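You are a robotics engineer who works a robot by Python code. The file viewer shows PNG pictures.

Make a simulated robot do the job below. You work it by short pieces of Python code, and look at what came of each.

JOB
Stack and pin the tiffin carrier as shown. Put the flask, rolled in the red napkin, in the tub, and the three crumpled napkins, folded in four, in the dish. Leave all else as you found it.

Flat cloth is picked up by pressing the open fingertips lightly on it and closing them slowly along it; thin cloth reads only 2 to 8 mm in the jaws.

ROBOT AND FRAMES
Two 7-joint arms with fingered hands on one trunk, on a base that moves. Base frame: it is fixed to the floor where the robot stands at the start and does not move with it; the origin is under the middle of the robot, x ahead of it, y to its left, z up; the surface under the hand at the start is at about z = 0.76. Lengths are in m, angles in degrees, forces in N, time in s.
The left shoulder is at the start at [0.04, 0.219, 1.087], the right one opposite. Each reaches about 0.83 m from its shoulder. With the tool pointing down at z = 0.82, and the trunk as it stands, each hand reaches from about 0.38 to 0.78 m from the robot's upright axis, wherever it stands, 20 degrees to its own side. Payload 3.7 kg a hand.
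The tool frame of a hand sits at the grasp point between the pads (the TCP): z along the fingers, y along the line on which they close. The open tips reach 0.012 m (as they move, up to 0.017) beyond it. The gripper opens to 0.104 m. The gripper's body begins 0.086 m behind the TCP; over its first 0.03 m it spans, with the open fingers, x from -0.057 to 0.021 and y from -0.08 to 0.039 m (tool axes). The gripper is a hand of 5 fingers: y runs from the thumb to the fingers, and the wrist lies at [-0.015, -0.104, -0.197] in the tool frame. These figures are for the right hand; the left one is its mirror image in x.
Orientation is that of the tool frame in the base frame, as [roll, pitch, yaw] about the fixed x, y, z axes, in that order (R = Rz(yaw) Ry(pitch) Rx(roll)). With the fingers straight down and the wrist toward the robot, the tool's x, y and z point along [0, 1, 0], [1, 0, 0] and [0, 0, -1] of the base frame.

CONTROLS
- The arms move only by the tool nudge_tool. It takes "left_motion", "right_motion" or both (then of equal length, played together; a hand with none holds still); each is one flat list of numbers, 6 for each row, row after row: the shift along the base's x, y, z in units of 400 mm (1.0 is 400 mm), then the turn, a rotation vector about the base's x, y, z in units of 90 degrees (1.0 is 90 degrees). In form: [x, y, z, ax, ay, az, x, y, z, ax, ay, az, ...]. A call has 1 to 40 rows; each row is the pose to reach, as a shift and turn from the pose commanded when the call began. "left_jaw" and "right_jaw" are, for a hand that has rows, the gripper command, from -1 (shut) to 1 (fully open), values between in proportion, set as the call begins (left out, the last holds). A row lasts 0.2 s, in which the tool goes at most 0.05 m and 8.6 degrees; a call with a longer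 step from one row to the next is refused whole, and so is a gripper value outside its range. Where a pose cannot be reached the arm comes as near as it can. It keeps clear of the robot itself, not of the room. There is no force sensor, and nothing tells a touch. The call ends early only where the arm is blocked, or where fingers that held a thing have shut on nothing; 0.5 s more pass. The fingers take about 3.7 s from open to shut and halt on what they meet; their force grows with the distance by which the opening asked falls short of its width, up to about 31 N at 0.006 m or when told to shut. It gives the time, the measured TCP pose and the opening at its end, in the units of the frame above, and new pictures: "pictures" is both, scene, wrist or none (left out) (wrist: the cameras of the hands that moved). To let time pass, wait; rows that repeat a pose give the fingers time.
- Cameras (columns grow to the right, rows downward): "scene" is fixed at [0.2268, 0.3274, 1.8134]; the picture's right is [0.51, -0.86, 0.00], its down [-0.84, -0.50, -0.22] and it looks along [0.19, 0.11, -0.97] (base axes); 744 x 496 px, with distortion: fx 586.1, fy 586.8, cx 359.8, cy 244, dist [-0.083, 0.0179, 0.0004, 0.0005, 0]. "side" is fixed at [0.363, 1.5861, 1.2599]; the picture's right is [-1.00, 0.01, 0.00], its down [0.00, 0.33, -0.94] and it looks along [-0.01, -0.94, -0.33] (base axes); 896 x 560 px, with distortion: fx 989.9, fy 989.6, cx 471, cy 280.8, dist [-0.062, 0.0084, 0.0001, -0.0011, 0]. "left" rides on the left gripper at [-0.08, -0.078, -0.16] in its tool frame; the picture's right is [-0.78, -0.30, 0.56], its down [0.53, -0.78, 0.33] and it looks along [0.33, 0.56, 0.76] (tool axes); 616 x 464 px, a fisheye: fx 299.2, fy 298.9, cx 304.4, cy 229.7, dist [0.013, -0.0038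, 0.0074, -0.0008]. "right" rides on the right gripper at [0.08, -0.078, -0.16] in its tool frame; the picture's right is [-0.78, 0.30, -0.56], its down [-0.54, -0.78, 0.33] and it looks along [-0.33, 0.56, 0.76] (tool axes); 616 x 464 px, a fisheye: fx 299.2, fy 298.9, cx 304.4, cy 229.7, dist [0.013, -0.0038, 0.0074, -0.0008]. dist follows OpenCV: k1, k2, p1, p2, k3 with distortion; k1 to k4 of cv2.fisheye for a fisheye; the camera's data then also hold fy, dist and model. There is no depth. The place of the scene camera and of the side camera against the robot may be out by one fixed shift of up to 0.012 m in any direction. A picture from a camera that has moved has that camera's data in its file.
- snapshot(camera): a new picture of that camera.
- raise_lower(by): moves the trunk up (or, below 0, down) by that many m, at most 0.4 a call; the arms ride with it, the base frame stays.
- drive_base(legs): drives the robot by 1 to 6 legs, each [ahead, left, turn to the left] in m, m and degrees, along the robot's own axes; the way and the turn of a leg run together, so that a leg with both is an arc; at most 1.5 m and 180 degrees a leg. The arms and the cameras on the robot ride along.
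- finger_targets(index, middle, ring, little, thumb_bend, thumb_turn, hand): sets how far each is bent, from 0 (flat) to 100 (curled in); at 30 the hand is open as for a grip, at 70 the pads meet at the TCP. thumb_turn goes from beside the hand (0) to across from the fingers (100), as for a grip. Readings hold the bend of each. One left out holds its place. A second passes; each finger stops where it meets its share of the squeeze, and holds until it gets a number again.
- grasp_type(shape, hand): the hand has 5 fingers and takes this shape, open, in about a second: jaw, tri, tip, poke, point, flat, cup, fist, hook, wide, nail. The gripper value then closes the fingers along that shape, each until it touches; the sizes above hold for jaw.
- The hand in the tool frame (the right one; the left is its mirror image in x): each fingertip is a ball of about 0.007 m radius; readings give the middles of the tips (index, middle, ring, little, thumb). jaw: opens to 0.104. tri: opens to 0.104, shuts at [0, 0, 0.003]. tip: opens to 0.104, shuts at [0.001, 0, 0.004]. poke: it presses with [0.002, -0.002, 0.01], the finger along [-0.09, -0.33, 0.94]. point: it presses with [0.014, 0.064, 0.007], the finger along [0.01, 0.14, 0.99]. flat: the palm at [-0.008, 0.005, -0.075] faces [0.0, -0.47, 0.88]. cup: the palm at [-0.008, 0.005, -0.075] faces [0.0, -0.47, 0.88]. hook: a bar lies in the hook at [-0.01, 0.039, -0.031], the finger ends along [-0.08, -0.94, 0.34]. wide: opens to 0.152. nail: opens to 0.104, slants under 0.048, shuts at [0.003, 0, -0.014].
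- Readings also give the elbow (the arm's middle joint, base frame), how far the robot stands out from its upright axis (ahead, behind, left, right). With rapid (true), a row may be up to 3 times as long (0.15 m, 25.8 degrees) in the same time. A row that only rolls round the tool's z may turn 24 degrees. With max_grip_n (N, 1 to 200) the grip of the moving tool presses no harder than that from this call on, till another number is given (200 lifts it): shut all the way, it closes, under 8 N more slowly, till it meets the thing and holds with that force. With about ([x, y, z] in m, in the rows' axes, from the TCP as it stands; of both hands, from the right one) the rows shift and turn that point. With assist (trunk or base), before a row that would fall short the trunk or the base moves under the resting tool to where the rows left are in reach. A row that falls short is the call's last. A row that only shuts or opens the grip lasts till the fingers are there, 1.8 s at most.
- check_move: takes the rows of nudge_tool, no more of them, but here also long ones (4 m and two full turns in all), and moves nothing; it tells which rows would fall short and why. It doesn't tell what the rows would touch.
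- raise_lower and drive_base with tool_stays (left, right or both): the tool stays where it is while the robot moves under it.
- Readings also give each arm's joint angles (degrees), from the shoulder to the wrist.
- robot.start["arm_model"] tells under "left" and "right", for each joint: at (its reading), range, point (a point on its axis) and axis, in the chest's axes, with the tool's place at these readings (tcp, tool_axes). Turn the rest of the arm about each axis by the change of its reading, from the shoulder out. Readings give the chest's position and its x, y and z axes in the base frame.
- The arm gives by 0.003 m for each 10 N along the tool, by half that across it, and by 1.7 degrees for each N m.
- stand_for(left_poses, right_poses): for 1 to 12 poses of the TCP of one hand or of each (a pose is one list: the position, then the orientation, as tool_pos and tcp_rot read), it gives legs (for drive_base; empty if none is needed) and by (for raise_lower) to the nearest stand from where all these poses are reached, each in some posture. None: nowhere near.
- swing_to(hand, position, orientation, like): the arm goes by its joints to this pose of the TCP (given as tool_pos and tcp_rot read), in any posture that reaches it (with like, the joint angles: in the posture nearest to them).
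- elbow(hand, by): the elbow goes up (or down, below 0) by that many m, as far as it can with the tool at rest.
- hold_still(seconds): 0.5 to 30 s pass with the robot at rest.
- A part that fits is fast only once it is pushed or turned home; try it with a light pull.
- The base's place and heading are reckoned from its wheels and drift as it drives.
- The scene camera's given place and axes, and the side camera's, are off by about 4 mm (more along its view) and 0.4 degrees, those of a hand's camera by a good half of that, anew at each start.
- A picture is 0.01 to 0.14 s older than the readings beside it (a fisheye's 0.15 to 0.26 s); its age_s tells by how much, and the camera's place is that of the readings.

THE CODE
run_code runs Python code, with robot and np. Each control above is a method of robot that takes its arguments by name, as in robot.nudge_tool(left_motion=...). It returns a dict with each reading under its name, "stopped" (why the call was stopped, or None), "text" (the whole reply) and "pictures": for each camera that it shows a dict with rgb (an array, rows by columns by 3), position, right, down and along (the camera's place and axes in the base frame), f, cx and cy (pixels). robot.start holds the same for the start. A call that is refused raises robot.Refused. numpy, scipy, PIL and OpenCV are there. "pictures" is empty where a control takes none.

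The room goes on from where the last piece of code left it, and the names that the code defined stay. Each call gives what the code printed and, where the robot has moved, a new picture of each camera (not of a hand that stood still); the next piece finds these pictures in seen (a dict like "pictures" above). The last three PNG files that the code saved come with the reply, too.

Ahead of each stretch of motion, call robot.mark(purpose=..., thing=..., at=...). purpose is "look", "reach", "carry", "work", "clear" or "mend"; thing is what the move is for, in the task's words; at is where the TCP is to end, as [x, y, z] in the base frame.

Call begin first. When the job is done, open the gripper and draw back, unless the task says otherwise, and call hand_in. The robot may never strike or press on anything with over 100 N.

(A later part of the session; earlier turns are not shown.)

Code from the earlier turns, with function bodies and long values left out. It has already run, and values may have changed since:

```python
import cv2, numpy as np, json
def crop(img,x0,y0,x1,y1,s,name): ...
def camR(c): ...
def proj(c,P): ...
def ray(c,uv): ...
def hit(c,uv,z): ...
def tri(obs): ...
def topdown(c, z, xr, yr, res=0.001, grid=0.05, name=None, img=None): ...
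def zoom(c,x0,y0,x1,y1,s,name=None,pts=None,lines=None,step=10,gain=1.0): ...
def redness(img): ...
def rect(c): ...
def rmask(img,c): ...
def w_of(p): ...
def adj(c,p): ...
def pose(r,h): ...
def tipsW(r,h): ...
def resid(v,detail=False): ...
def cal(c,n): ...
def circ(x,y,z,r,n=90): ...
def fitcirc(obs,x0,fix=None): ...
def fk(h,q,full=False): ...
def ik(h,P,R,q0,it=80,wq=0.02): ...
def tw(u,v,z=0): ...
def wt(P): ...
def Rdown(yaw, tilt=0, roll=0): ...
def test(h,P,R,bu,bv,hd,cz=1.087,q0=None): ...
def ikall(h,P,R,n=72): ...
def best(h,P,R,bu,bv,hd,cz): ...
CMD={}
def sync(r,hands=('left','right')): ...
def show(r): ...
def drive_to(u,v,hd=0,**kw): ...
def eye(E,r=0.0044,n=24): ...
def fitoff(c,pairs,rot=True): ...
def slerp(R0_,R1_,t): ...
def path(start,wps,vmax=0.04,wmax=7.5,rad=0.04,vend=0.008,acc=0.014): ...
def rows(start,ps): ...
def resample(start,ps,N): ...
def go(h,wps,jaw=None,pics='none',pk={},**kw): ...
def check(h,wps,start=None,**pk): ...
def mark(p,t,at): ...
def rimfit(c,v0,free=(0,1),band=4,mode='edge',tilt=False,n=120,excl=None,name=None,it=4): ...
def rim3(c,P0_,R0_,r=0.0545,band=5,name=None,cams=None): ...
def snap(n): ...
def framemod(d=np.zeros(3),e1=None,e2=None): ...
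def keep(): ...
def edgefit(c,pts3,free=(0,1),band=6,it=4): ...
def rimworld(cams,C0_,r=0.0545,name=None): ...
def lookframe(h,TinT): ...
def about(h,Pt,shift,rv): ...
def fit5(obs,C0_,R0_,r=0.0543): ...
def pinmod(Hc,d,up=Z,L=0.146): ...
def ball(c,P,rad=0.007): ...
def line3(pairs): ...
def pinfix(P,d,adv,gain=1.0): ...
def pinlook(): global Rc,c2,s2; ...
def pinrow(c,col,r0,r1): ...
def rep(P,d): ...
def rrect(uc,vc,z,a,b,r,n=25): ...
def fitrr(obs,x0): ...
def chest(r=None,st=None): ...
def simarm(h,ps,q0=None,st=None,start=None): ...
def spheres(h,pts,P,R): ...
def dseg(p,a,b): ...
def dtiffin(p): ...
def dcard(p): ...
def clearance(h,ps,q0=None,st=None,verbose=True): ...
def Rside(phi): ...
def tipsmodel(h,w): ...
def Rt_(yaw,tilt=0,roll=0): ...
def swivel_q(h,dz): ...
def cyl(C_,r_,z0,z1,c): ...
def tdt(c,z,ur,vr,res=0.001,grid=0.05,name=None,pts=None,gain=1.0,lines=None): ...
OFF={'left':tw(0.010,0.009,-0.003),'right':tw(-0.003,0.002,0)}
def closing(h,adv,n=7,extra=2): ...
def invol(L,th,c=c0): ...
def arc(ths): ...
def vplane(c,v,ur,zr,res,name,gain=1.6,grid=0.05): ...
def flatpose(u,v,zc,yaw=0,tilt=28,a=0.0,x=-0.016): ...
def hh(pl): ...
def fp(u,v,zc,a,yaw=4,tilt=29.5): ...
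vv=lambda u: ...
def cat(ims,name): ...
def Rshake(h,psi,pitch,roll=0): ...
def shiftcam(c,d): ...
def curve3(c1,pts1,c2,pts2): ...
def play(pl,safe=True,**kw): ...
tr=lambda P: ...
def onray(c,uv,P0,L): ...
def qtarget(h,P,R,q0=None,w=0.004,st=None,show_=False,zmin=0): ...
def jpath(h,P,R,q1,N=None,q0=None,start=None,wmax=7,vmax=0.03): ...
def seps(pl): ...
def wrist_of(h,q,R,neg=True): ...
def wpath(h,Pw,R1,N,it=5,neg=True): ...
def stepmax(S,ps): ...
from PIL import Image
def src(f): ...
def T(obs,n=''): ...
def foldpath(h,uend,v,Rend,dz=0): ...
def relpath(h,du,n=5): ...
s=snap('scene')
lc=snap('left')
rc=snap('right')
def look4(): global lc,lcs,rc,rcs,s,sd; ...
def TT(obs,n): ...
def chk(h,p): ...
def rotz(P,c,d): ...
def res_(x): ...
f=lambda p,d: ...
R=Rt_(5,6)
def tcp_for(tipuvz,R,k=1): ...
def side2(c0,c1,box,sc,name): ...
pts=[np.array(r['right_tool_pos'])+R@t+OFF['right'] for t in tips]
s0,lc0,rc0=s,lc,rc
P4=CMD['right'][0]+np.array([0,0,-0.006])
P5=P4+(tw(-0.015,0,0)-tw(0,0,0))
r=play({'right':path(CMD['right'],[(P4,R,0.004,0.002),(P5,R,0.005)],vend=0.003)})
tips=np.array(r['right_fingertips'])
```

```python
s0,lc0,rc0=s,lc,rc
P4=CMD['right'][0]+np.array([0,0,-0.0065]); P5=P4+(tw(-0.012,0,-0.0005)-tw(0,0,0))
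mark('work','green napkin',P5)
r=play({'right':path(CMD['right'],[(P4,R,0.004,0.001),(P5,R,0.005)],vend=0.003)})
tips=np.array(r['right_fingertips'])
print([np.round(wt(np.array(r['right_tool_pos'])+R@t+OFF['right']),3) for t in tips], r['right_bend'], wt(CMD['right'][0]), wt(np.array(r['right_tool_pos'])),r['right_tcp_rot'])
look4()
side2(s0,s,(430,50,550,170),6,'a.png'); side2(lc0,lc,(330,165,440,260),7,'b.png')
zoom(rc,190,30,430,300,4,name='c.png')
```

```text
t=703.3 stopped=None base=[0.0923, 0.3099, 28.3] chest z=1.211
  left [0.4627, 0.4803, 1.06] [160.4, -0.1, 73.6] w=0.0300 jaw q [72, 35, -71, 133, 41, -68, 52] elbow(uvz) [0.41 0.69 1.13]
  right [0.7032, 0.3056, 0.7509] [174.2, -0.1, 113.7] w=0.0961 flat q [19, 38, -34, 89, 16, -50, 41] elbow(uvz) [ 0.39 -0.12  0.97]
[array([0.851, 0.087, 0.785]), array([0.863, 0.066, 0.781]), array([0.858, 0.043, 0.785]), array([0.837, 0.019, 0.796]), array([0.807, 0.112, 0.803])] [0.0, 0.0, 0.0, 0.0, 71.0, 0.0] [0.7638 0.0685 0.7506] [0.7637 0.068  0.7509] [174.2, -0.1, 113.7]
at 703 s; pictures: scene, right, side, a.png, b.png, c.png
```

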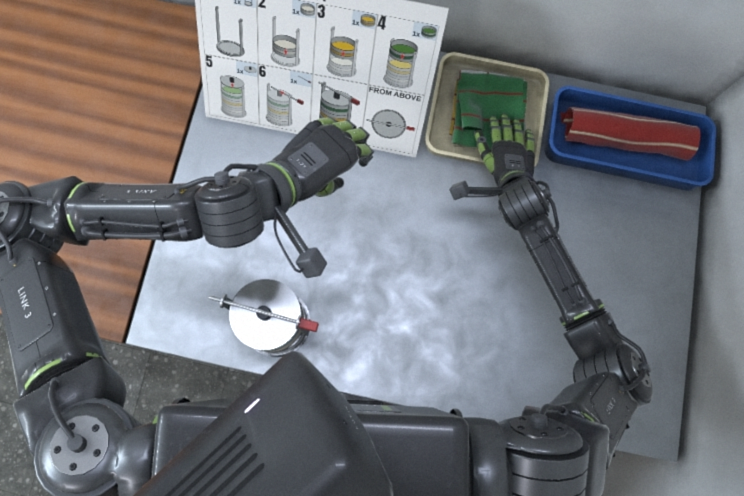

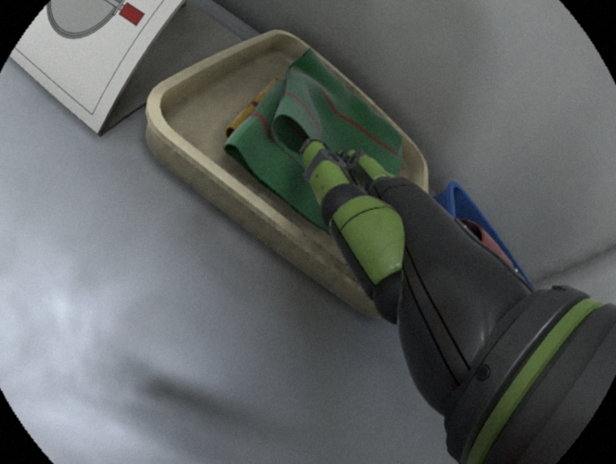

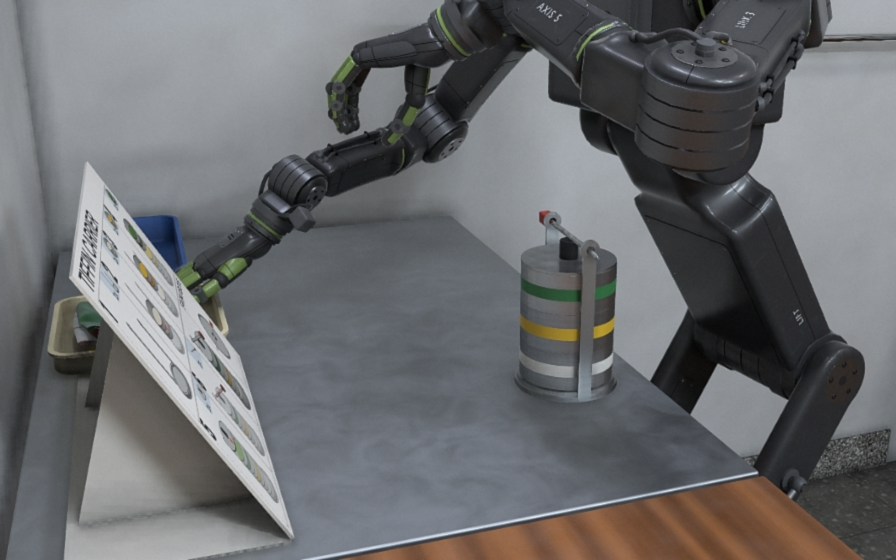

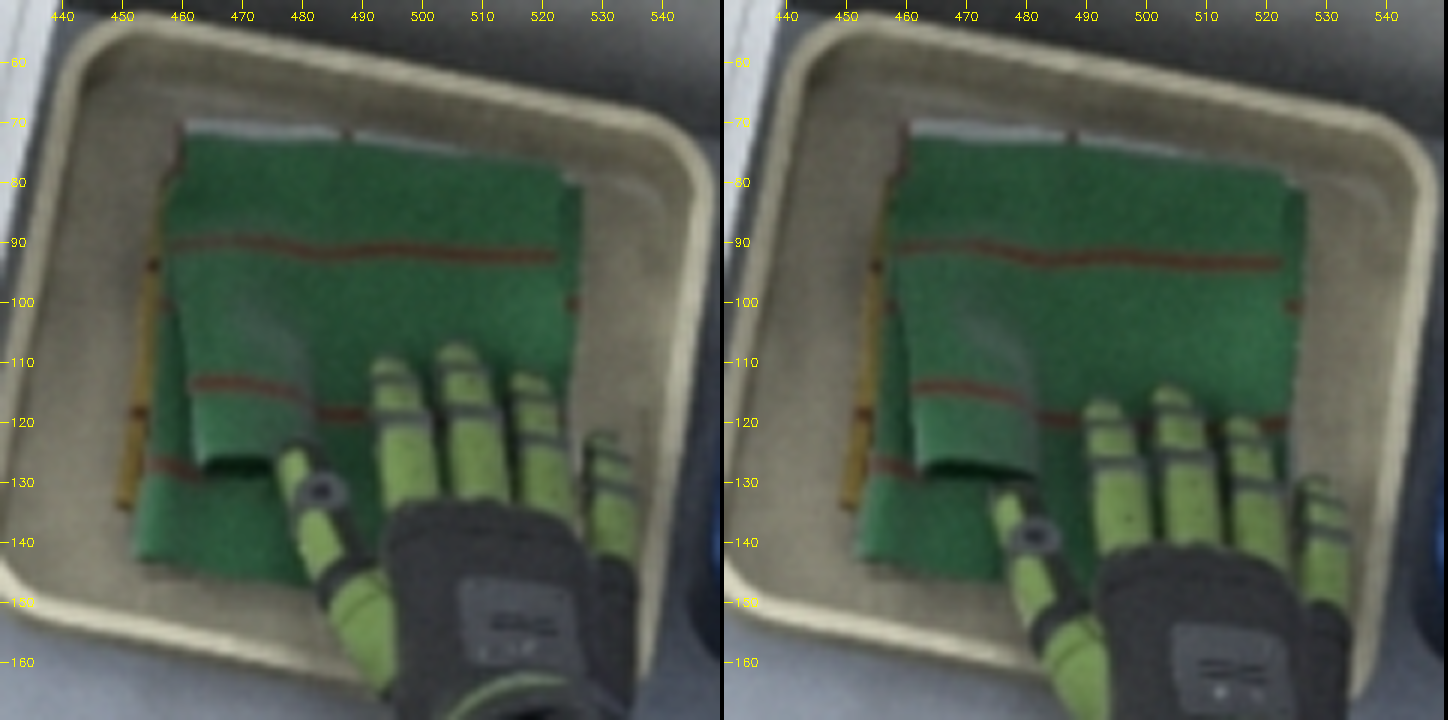

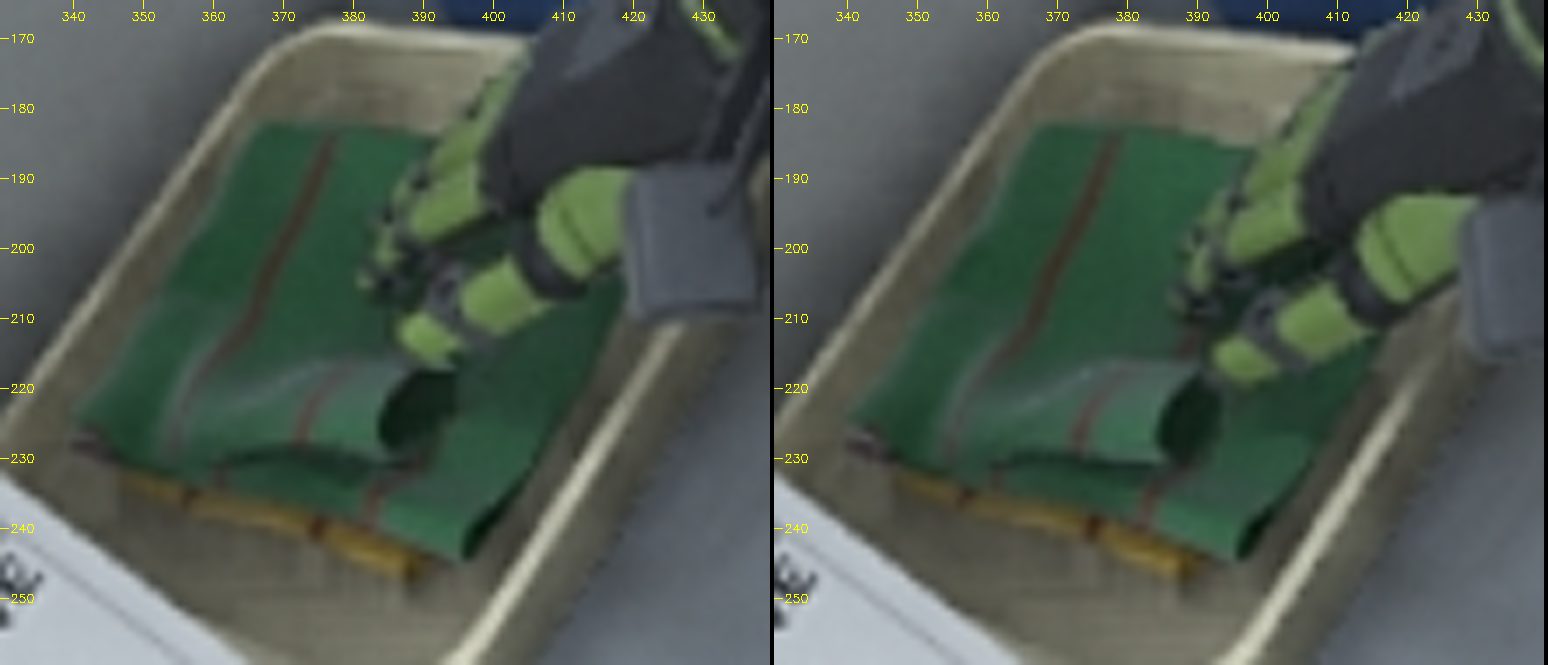

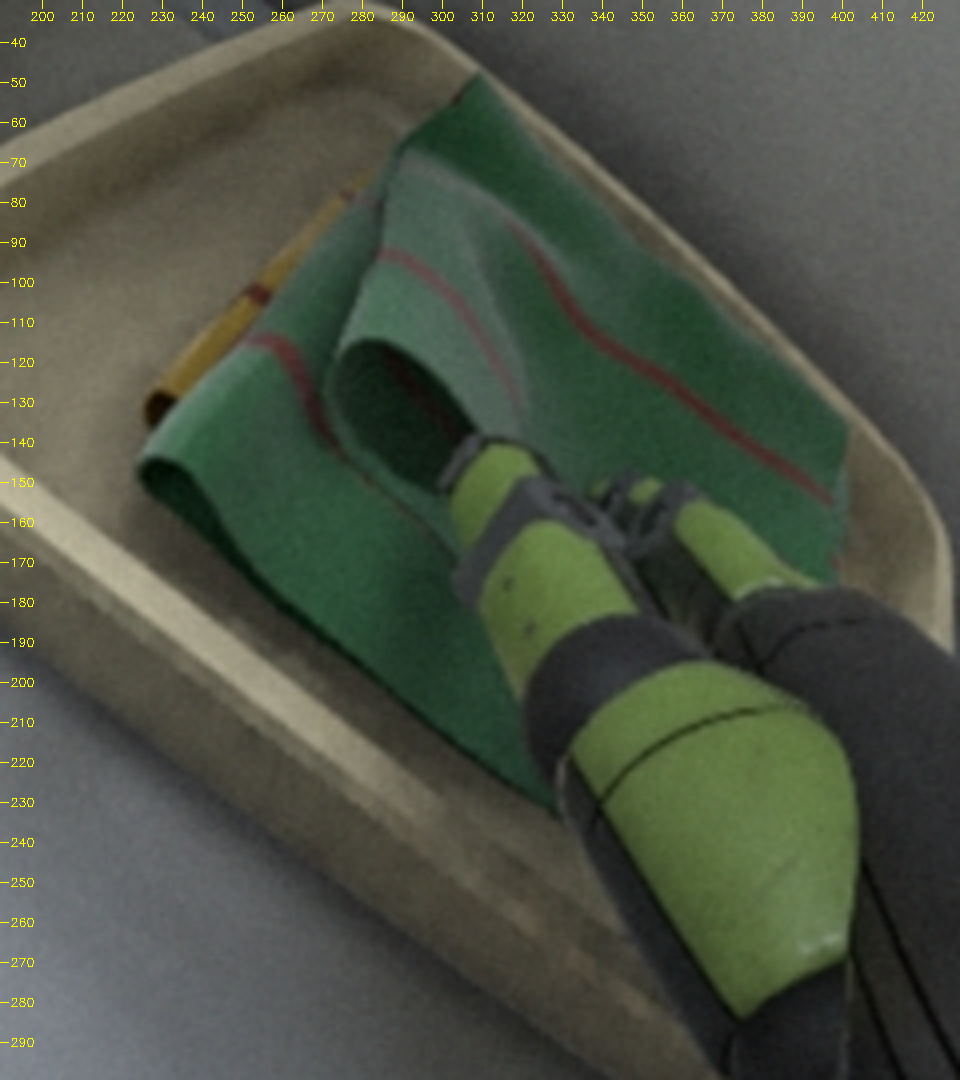

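```python
s0,lc0,rc0=s,lc,rc
P4=CMD['right'][0]+np.array([0,0,-0.0025]); P5=P4+(tw(-0.012,0,-0.0003)-tw(0,0,0))
mark('work','green napkin',P5)
r=play({'right':path(CMD['right'],[(P4,R,0.003,0.001),(P5,R,0.004)],vend=0.003)})
tips=np.array(r['right_fingertips'])
print([np.round(wt(np.array(r['right_tool_pos'])+R@t+OFF['right']),3) for t in tips], r['right_bend'], wt(CMD['right'][0]), wt(np.array(r['right_tool_pos'])),r['right_tcp_rot'])
look4()
side2(s0,s,(430,50,550,170),6,'a.png'); side2(lc0,lc,(330,165,440,260),7,'b.png')
zoom(rc,200,20,440,290,4,name='c.png')
```

```text
t=704.4 stopped=None base=[0.0923, 0.3099, 28.3] chest z=1.211
  left [0.4626, 0.4801, 1.0601] [160.4, -0.1, 73.6] w=0.0300 jaw q [72, 35, -71, 133, 41, -68, 52] elbow(uvz) [0.41 0.69 1.13]
  right [0.6916, 0.3023, 0.7484] [174.1, -0.1, 113.7] w=0.0961 flat q [16, 39, -33, 92, 14, -50, 42] elbow(uvz) [ 0.39 -0.12  0.97]
[array([0.839, 0.088, 0.783]), array([0.853, 0.066, 0.78 ]), array([0.846, 0.043, 0.783]), array([0.825, 0.02 , 0.793]), array([0.795, 0.113, 0.801])] [0.0, 0.0, 0.0, 0.0, 71.0, 0.0] [0.7518 0.0685 0.7478] [0.7517 0.0685 0.7484] [174.1, -0.1, 113.7]
at 705 s; pictures: scene, right, side, a.png, b.png, c.png
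```

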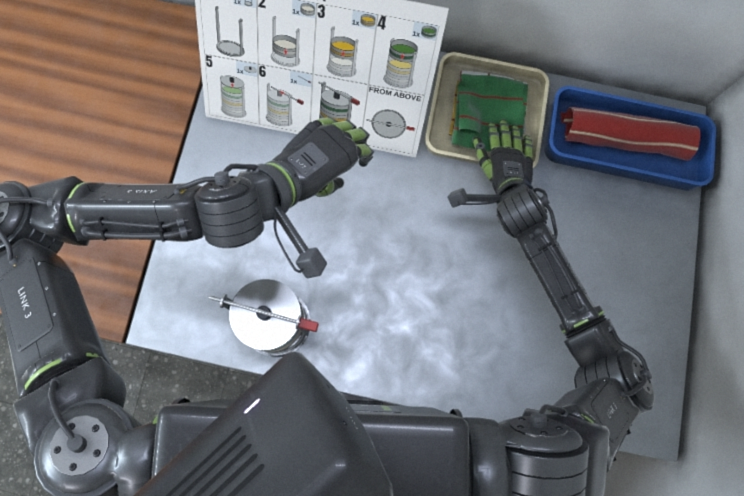

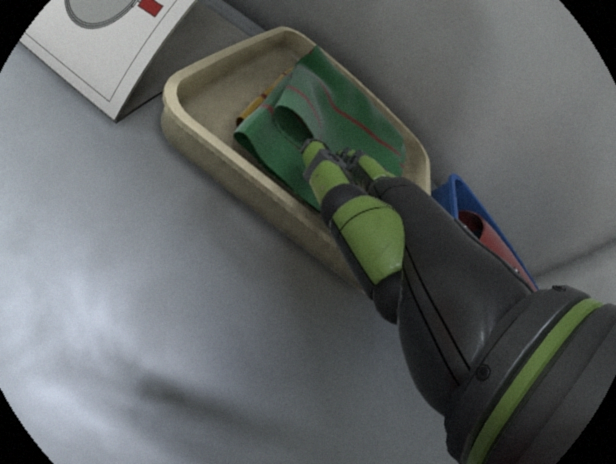

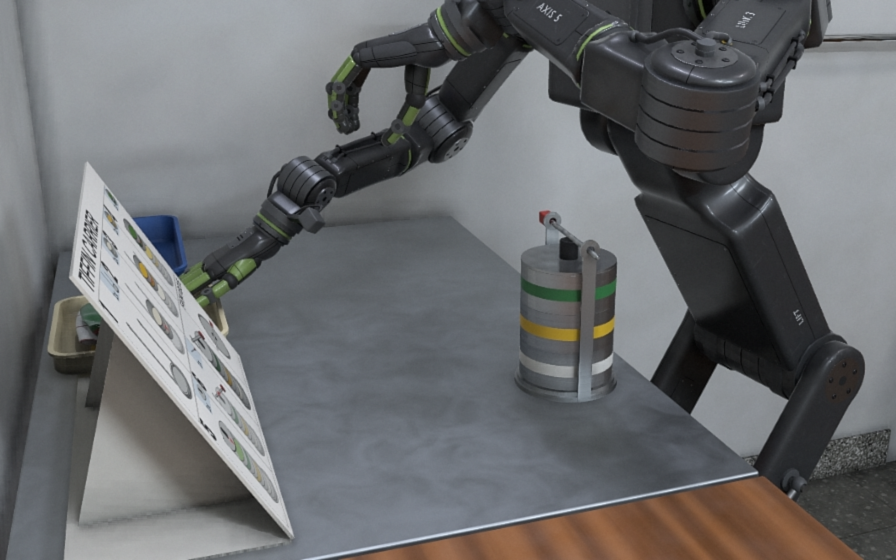

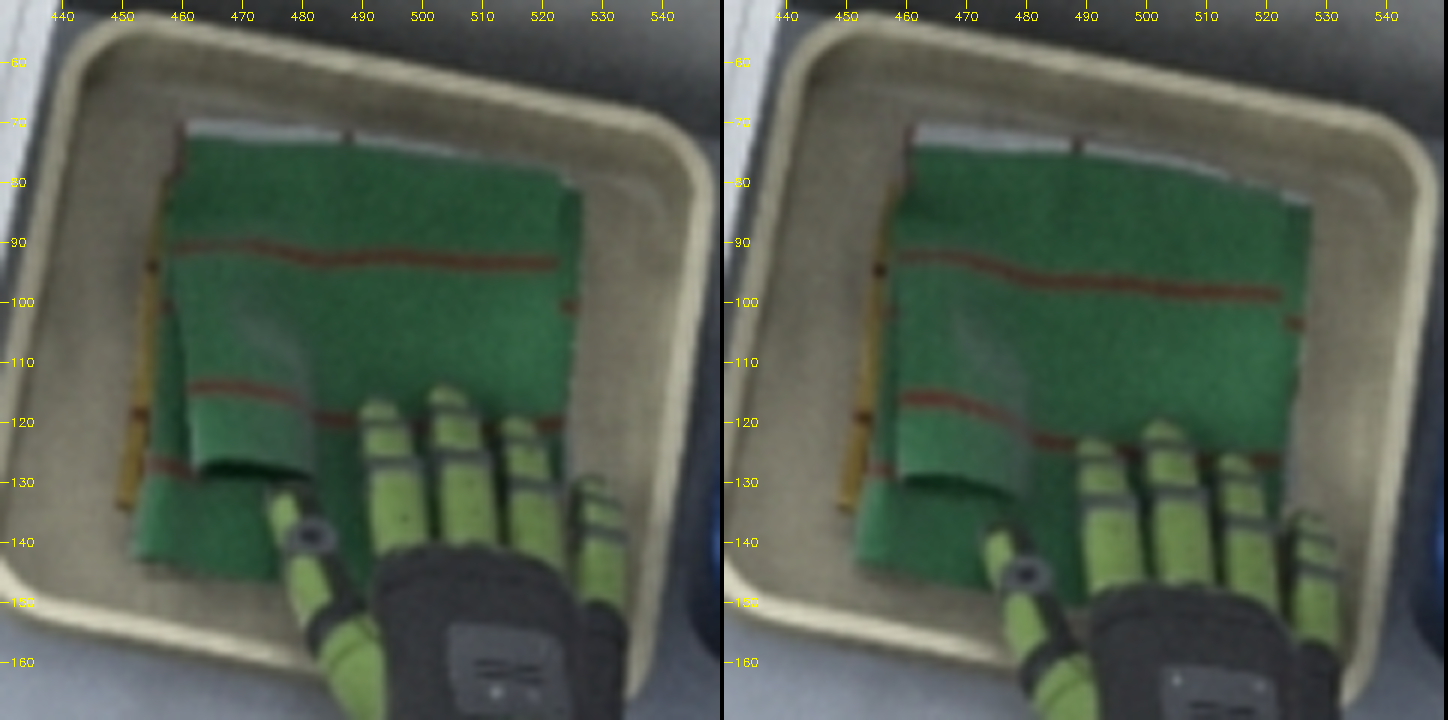

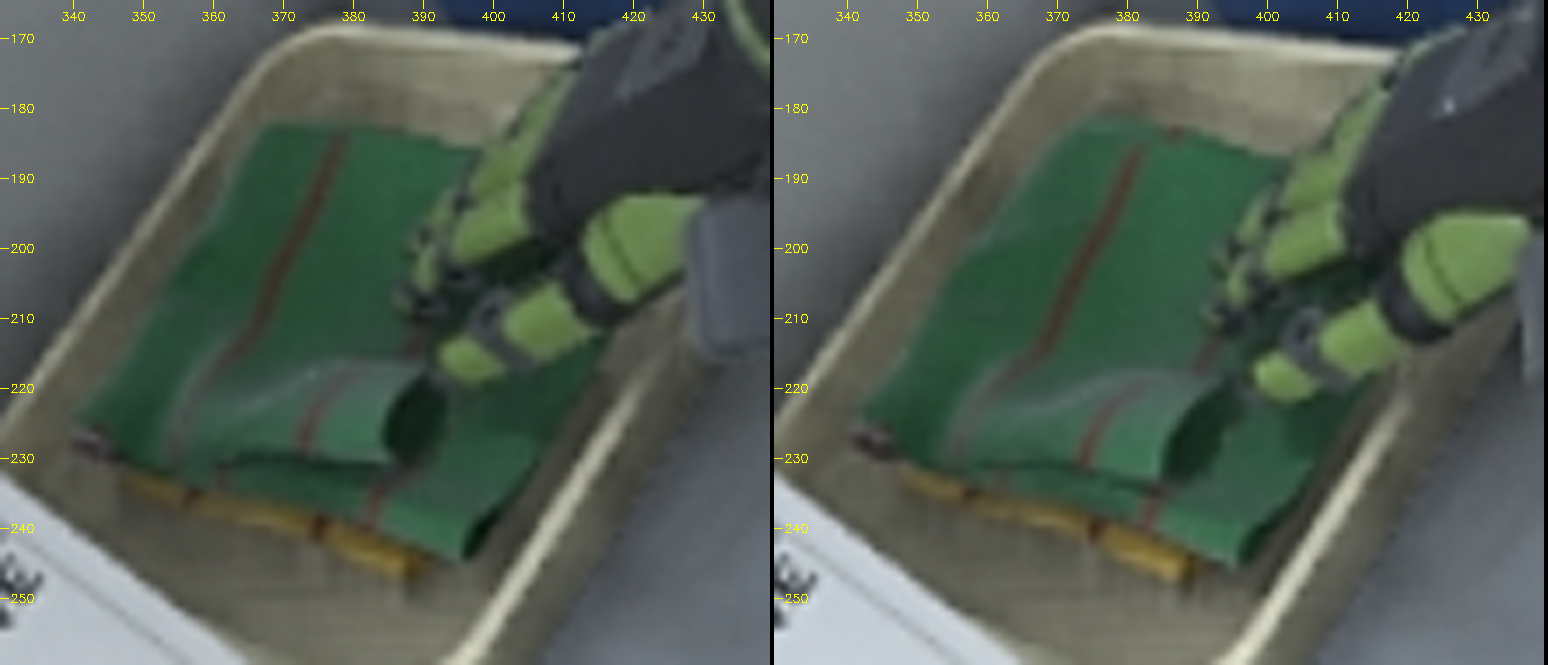

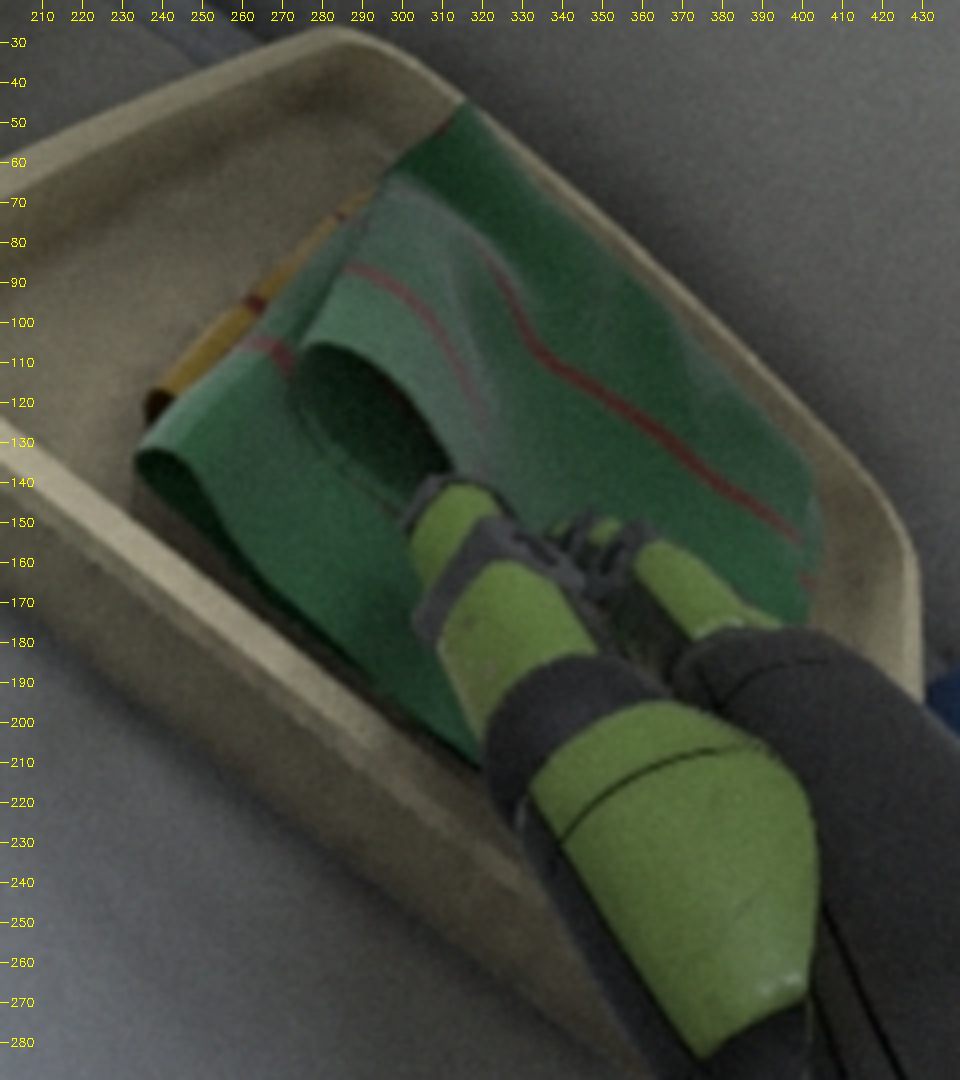

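```python
s0,lc0,rc0=s,lc,rc
P5=CMD['right'][0]+(tw(-0.012,0,0.0003)-tw(0,0,0))
mark('work','green napkin',P5)
r=play({'right':path(CMD['right'],[(P5,R,0.004)],vend=0.003)})
tips=np.array(r['right_fingertips'])
print([np.round(wt(np.array(r['right_tool_pos'])+R@t+OFF['right']),3) for t in tips], r['right_bend'], wt(CMD['right'][0]), wt(np.array(r['right_tool_pos'])),r['right_tcp_rot'])
look4()
side2(s0,s,(430,50,550,170),6,'a.png'); side2(lc0,lc,(330,165,440,260),7,'b.png')
zoom(rc,200,20,440,290,4,name='c.png')
```

```text
t=705.6 stopped=None base=[0.0923, 0.3099, 28.3] chest z=1.211
  left [0.4626, 0.4801, 1.0601] [160.4, -0.1, 73.6] w=0.0300 jaw q [72, 35, -71, 133, 41, -68, 52] elbow(uvz) [0.41 0.69 1.13]
  right [0.6809, 0.2982, 0.7483] [174.0, -0.1, 113.3] w=0.0961 flat q [14, 39, -32, 94, 12, -51, 44] elbow(uvz) [ 0.38 -0.12  0.97]
[array([0.828, 0.087, 0.782]), array([0.84 , 0.065, 0.78 ]), array([0.834, 0.043, 0.783]), array([0.813, 0.019, 0.793]), array([0.784, 0.112, 0.801])] [0.0, 0.0, 0.0, 0.0, 71.0, 0.0] [0.7398 0.0685 0.7481] [0.7402 0.068  0.7483] [174.0, -0.1, 113.3]
at 706 s; pictures: scene, right, side, a.png, b.png, c.png
```

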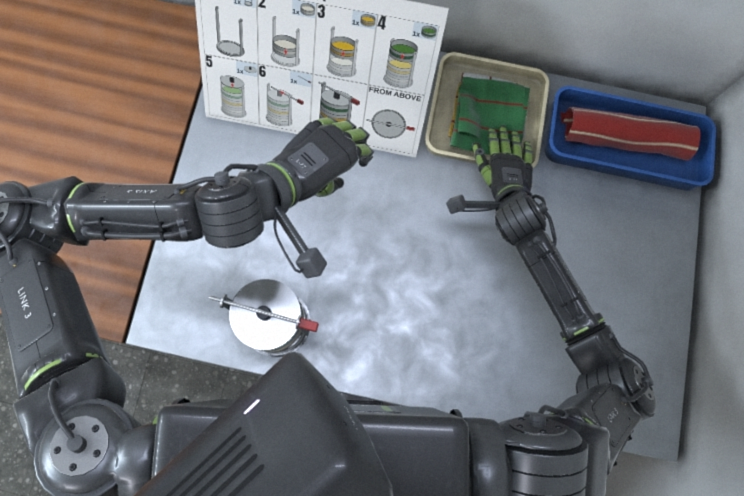

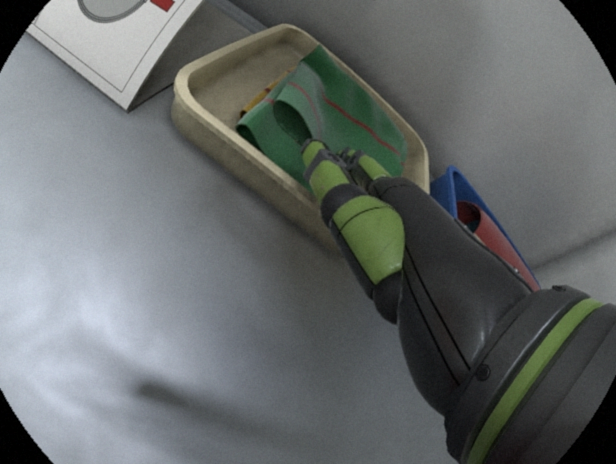

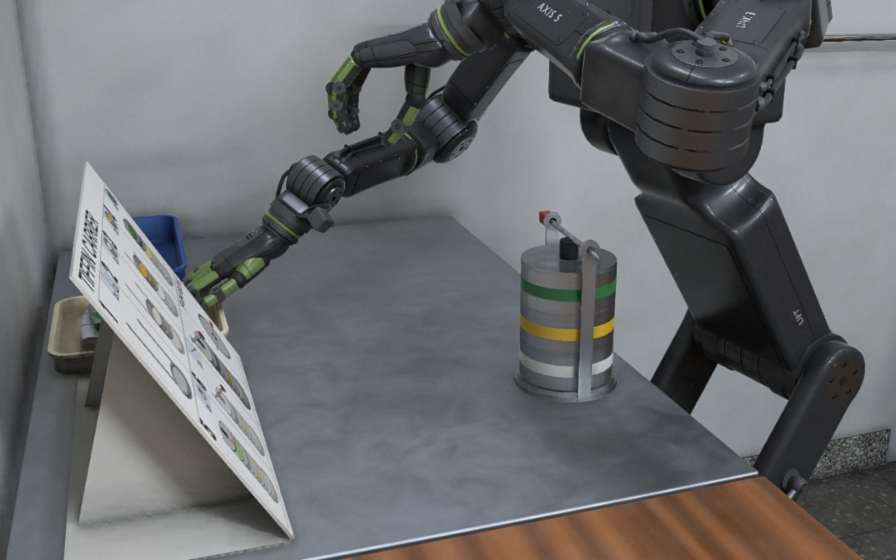

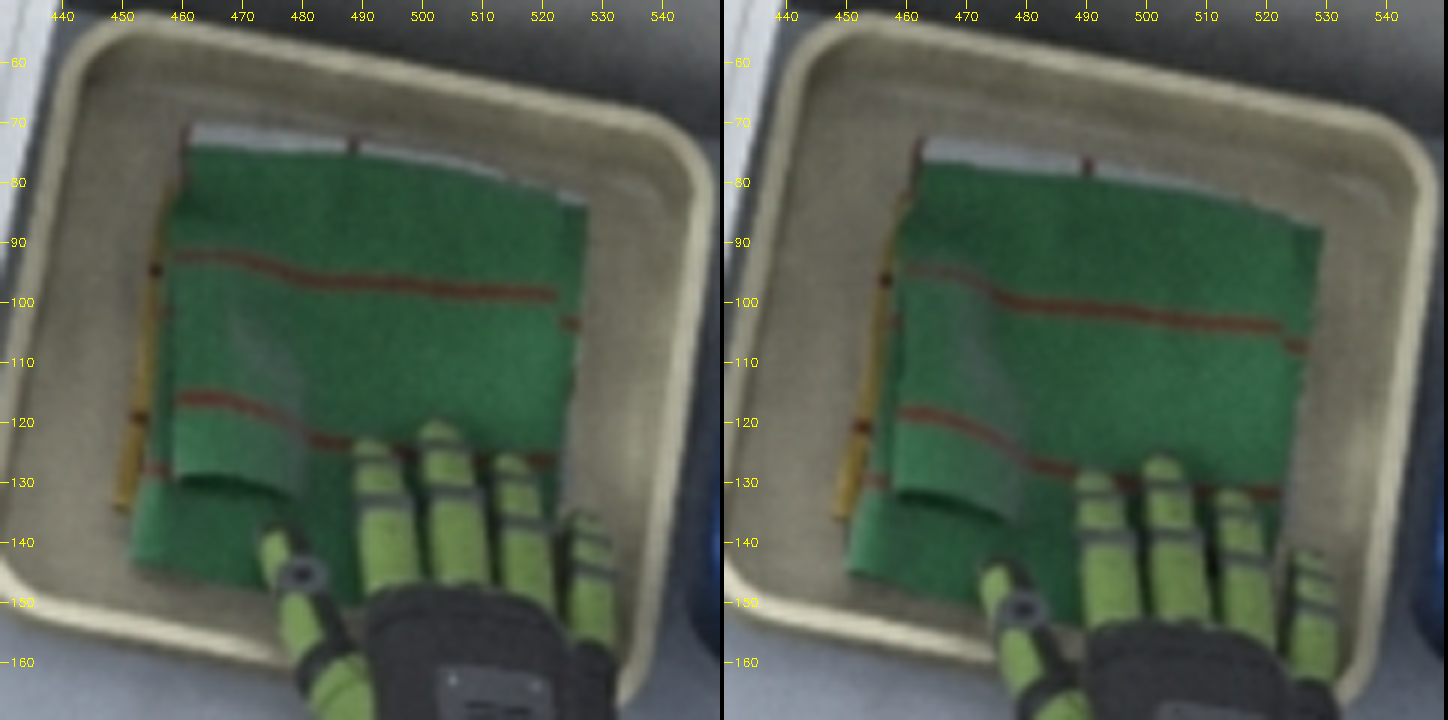

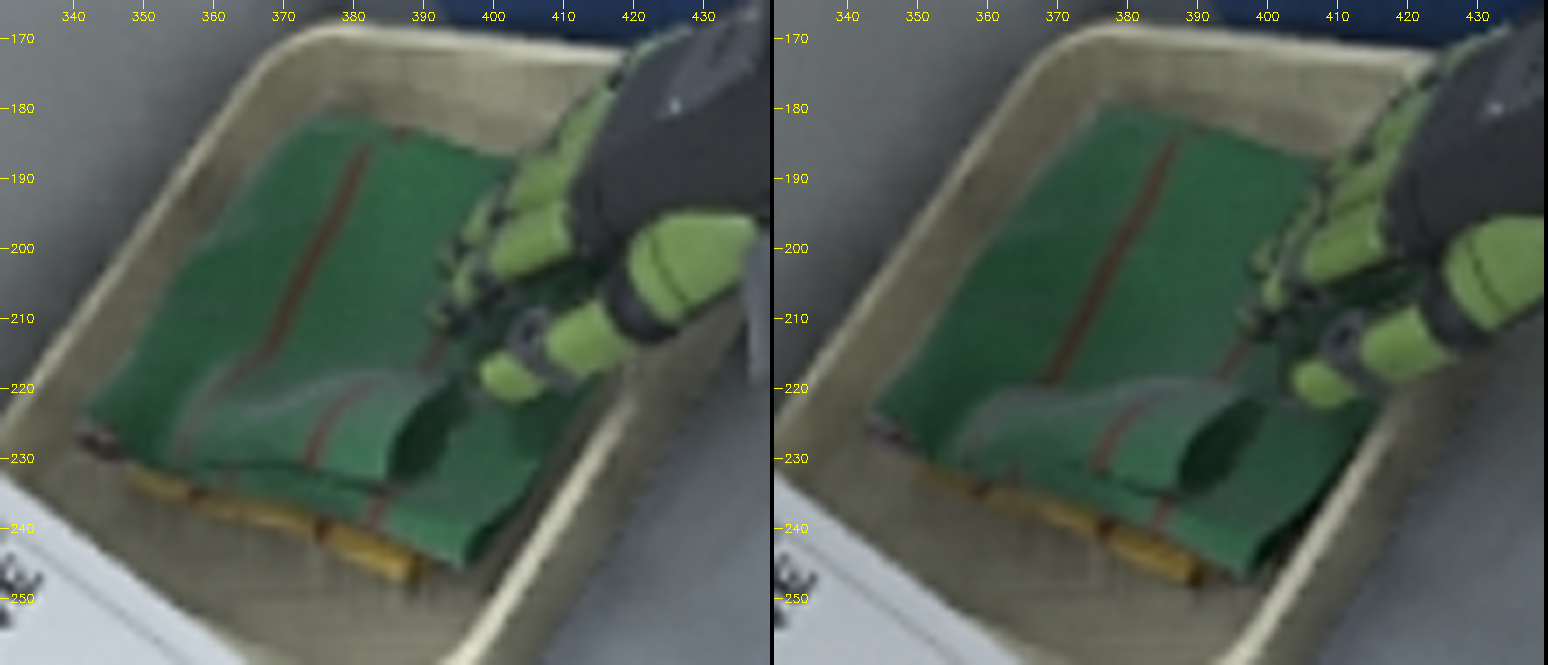

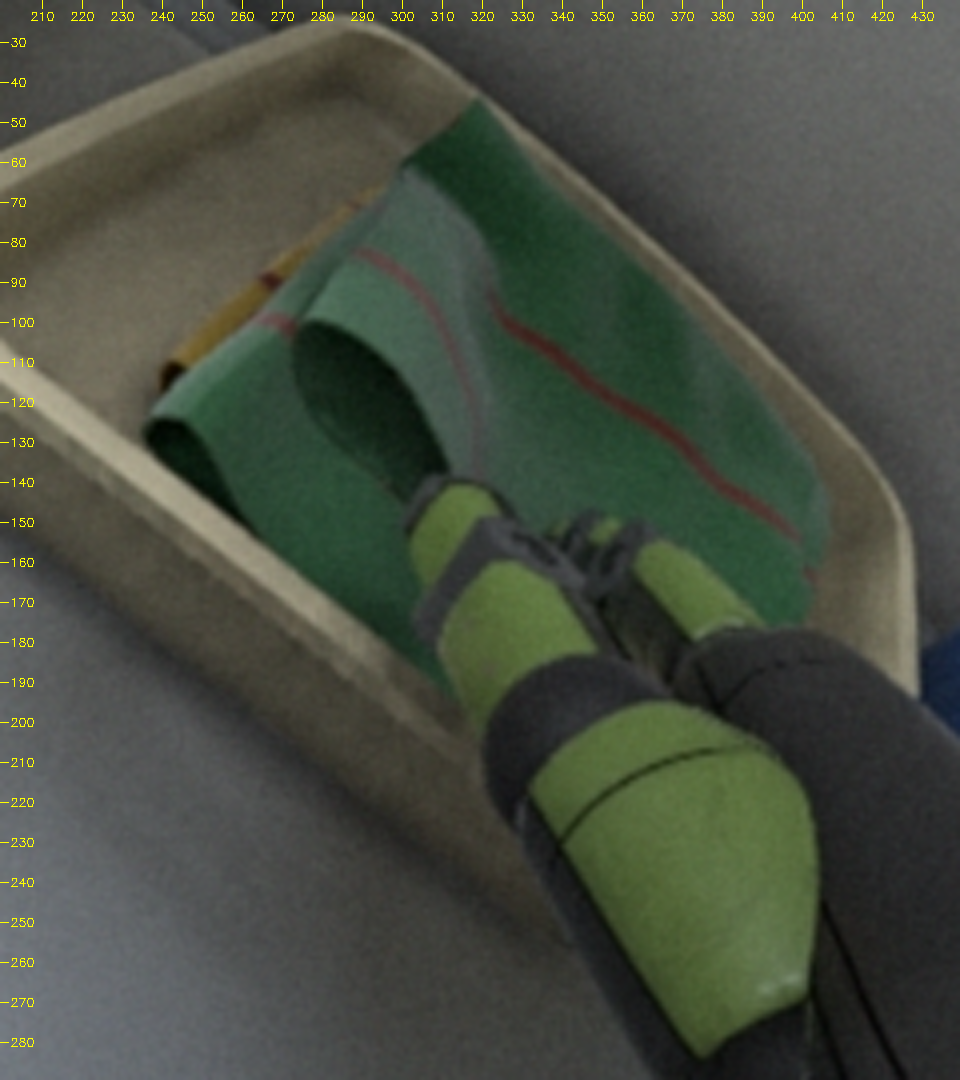

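```python
s0,lc0,rc0=s,lc,rc
P6=CMD['right'][0]+np.array([0,0,0.02]); P7=tw(0.745,0.035,0.84)
mark('clear','green napkin',P7)
r=play({'right':path(CMD['right'],[(P6,R,0.012,0.01),(P7,R,0.03)])})
look4()
zoom(s,430,50,550,170,7,name='a.png'); zoom(lc,330,160,450,260,8,name='b.png')
zoom(rc,140,40,420,320,4,name='c.png')
```

```text
t=707.7 stopped=None base=[0.0923, 0.3099, 28.3] chest z=1.210
  left [0.4629, 0.48, 1.06] [160.4, -0.1, 73.6] w=0.0300 jaw q [72, 35, -71, 133, 41, -68, 52] elbow(uvz) [0.41 0.69 1.13]
  right [0.6958, 0.2676, 0.8402] [174.2, -0.1, 113.2] w=0.0961 flat q [18, 50, -28, 106, 25, -60, 42] elbow(uvz) [ 0.39 -0.17  1.02]
at 708 s; pictures: scene, right, side, a.png, b.png, c.png
```

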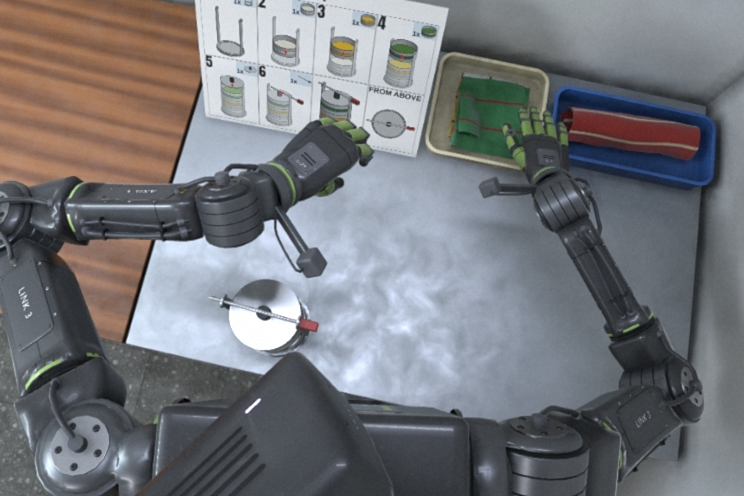

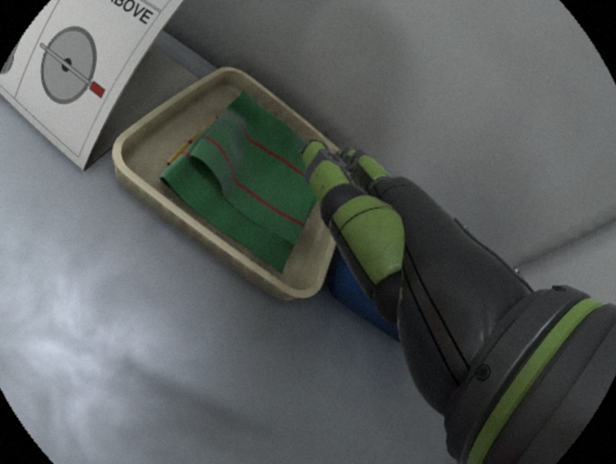

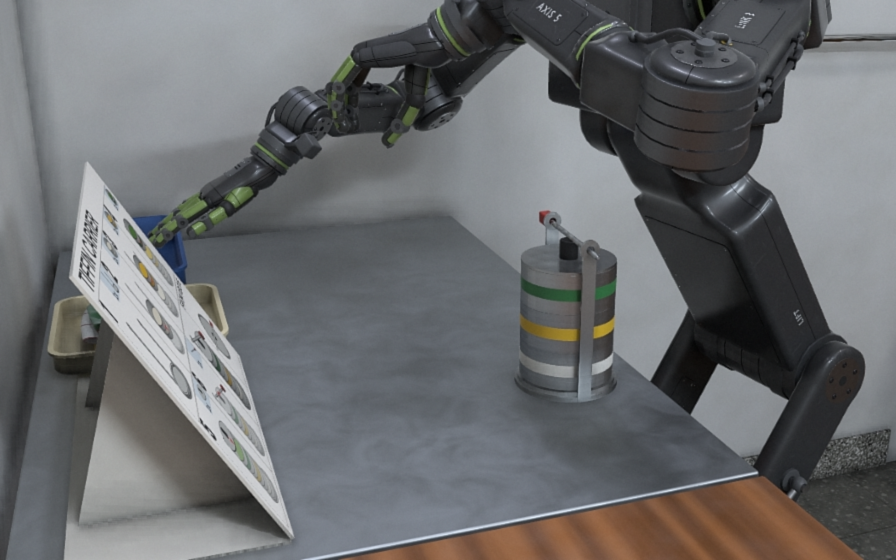

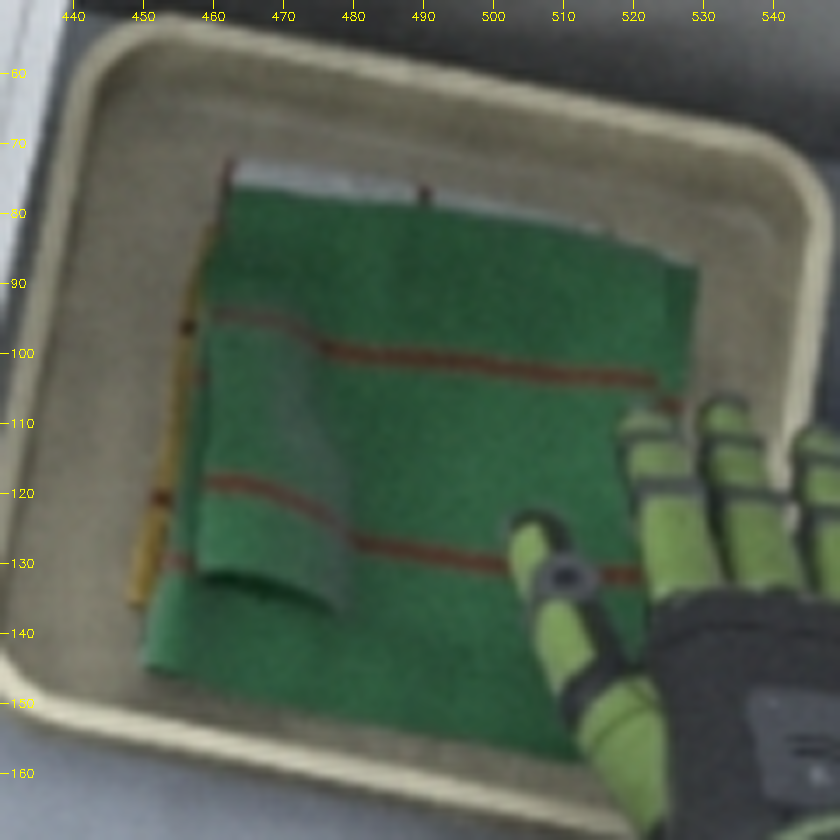

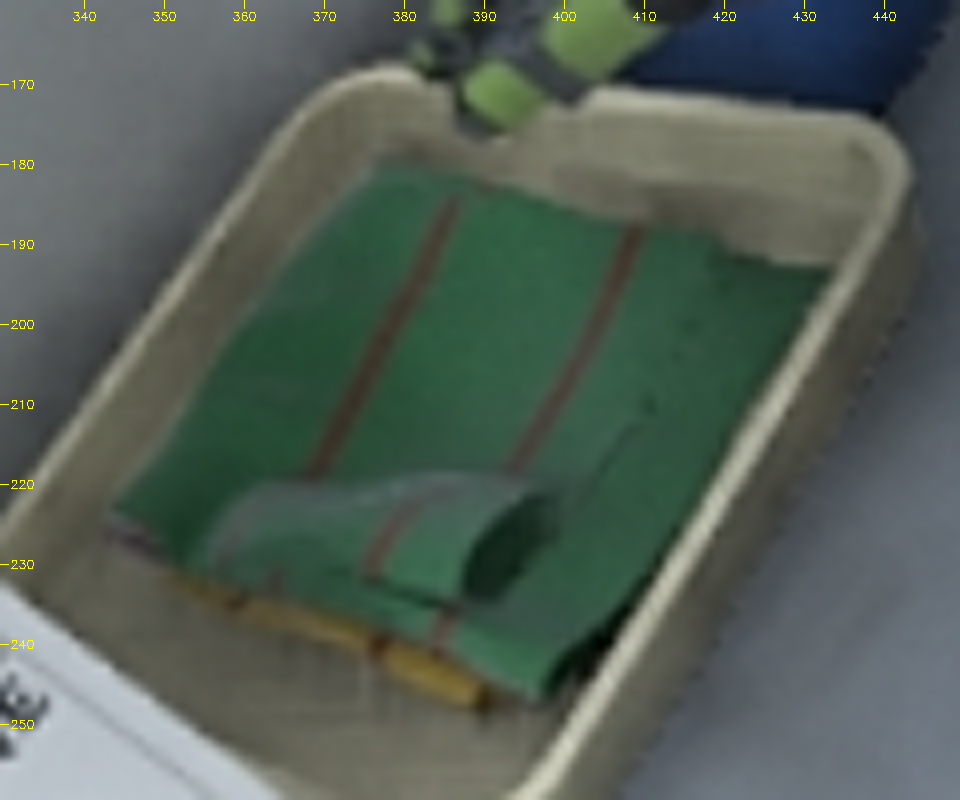

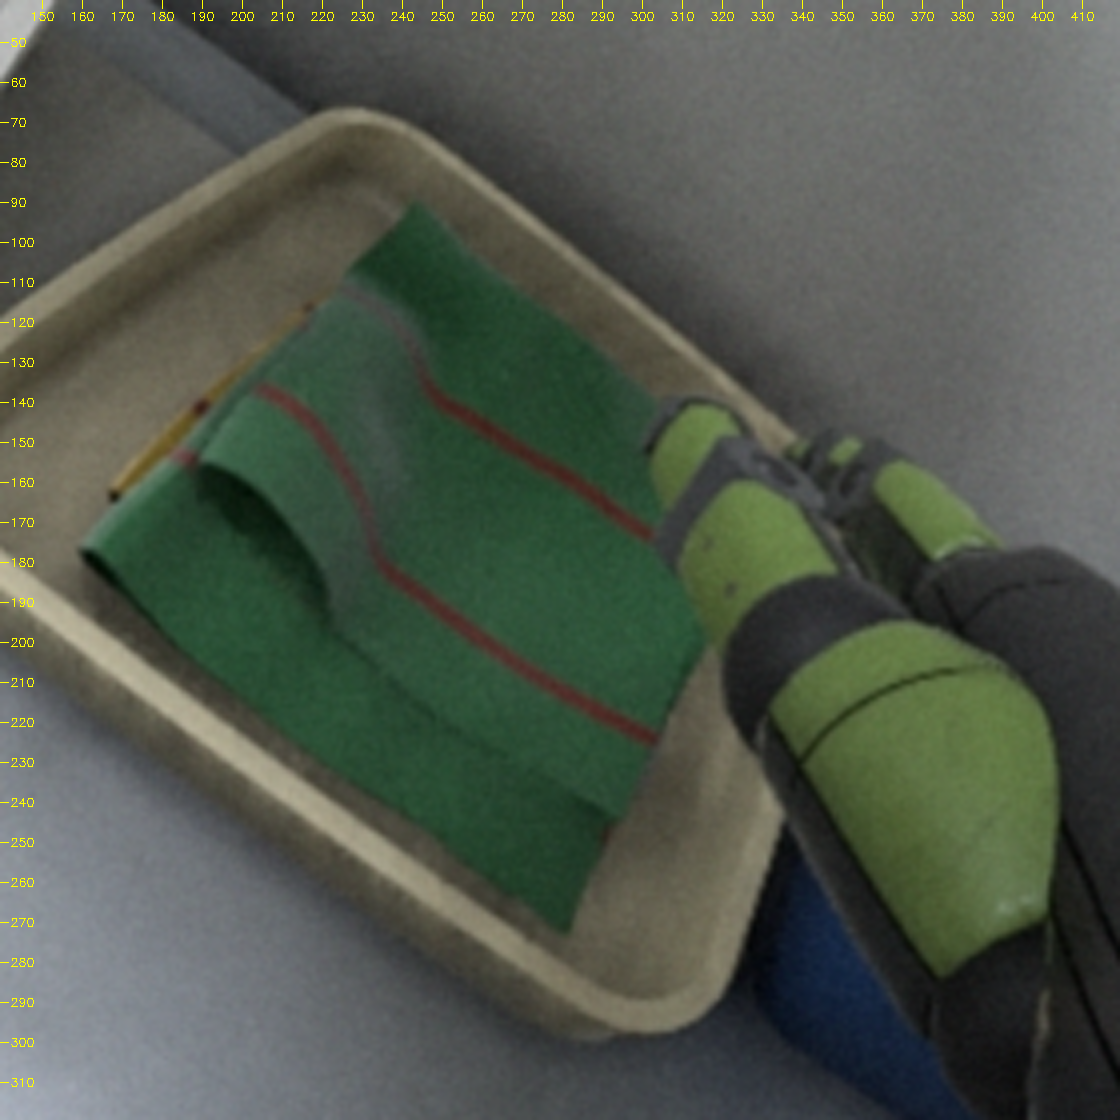

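```python
a=T([(rc,(295.5,245.5)),(lc,(419,188.7))],'top right')
b=T([(rc,(281.5,273)),(lc,(434,193))],'bottom right')
c_=T([(rc,(188,157)),(lc,(387,233)),(s,(458,132))],'top left')
d=T([(rc,(159,177)),(lc,(397,247)),(s,(450,144.5))],'bottom left')
T([(rc,(243,90)),(lc,(343.5,223)),(s,(462.5,76))],'crease left')
T([(lc,(377,180)),(s,(529,88))],'crease right')
print(np.linalg.norm(a-b),np.linalg.norm(c_-d))
print(wt(hit(rc,(295.5,245.5),0.776)),wt(hit(rc,(281.5,273),0.772)))
print(wt(hit(rc,(245,219),0.777)),wt(hit(rc,(222,231),0.773)))
```

```text
top right [0.8025 0.0303 0.7964] [[-1.4, 3.1], [-1.4, -0.5]]
bottom right [0.7792 0.0243 0.7802] [[-1.1, 5.6], [-2.5, -0.2]]
top left [0.7996 0.1483 0.8078] [[-0.6, 0.6], [-1.3, 0.3], [0.8, 0.8]]
bottom left [0.7821 0.158  0.7849] [[-0.6, 1.9], [-1.6, -0.1], [0.3, 0.6]]
crease left [0.9096 0.1598 0.817 ] [[1.2, 0.7], [-1.6, 0.5], [0.4, 1.4]]
crease right [0.9234 0.0265 0.7981] [[-1.4, 0.5], [1.0, 1.4]]
0.02900123736587812 0.03040323246550808
[0.8233 0.0223 0.776 ] [0.7902 0.0223 0.772 ]
[0.8108 0.078  0.777 ] [0.788  0.0889 0.773 ]
at 708 s; pictures: none, as the robot has not moved
```

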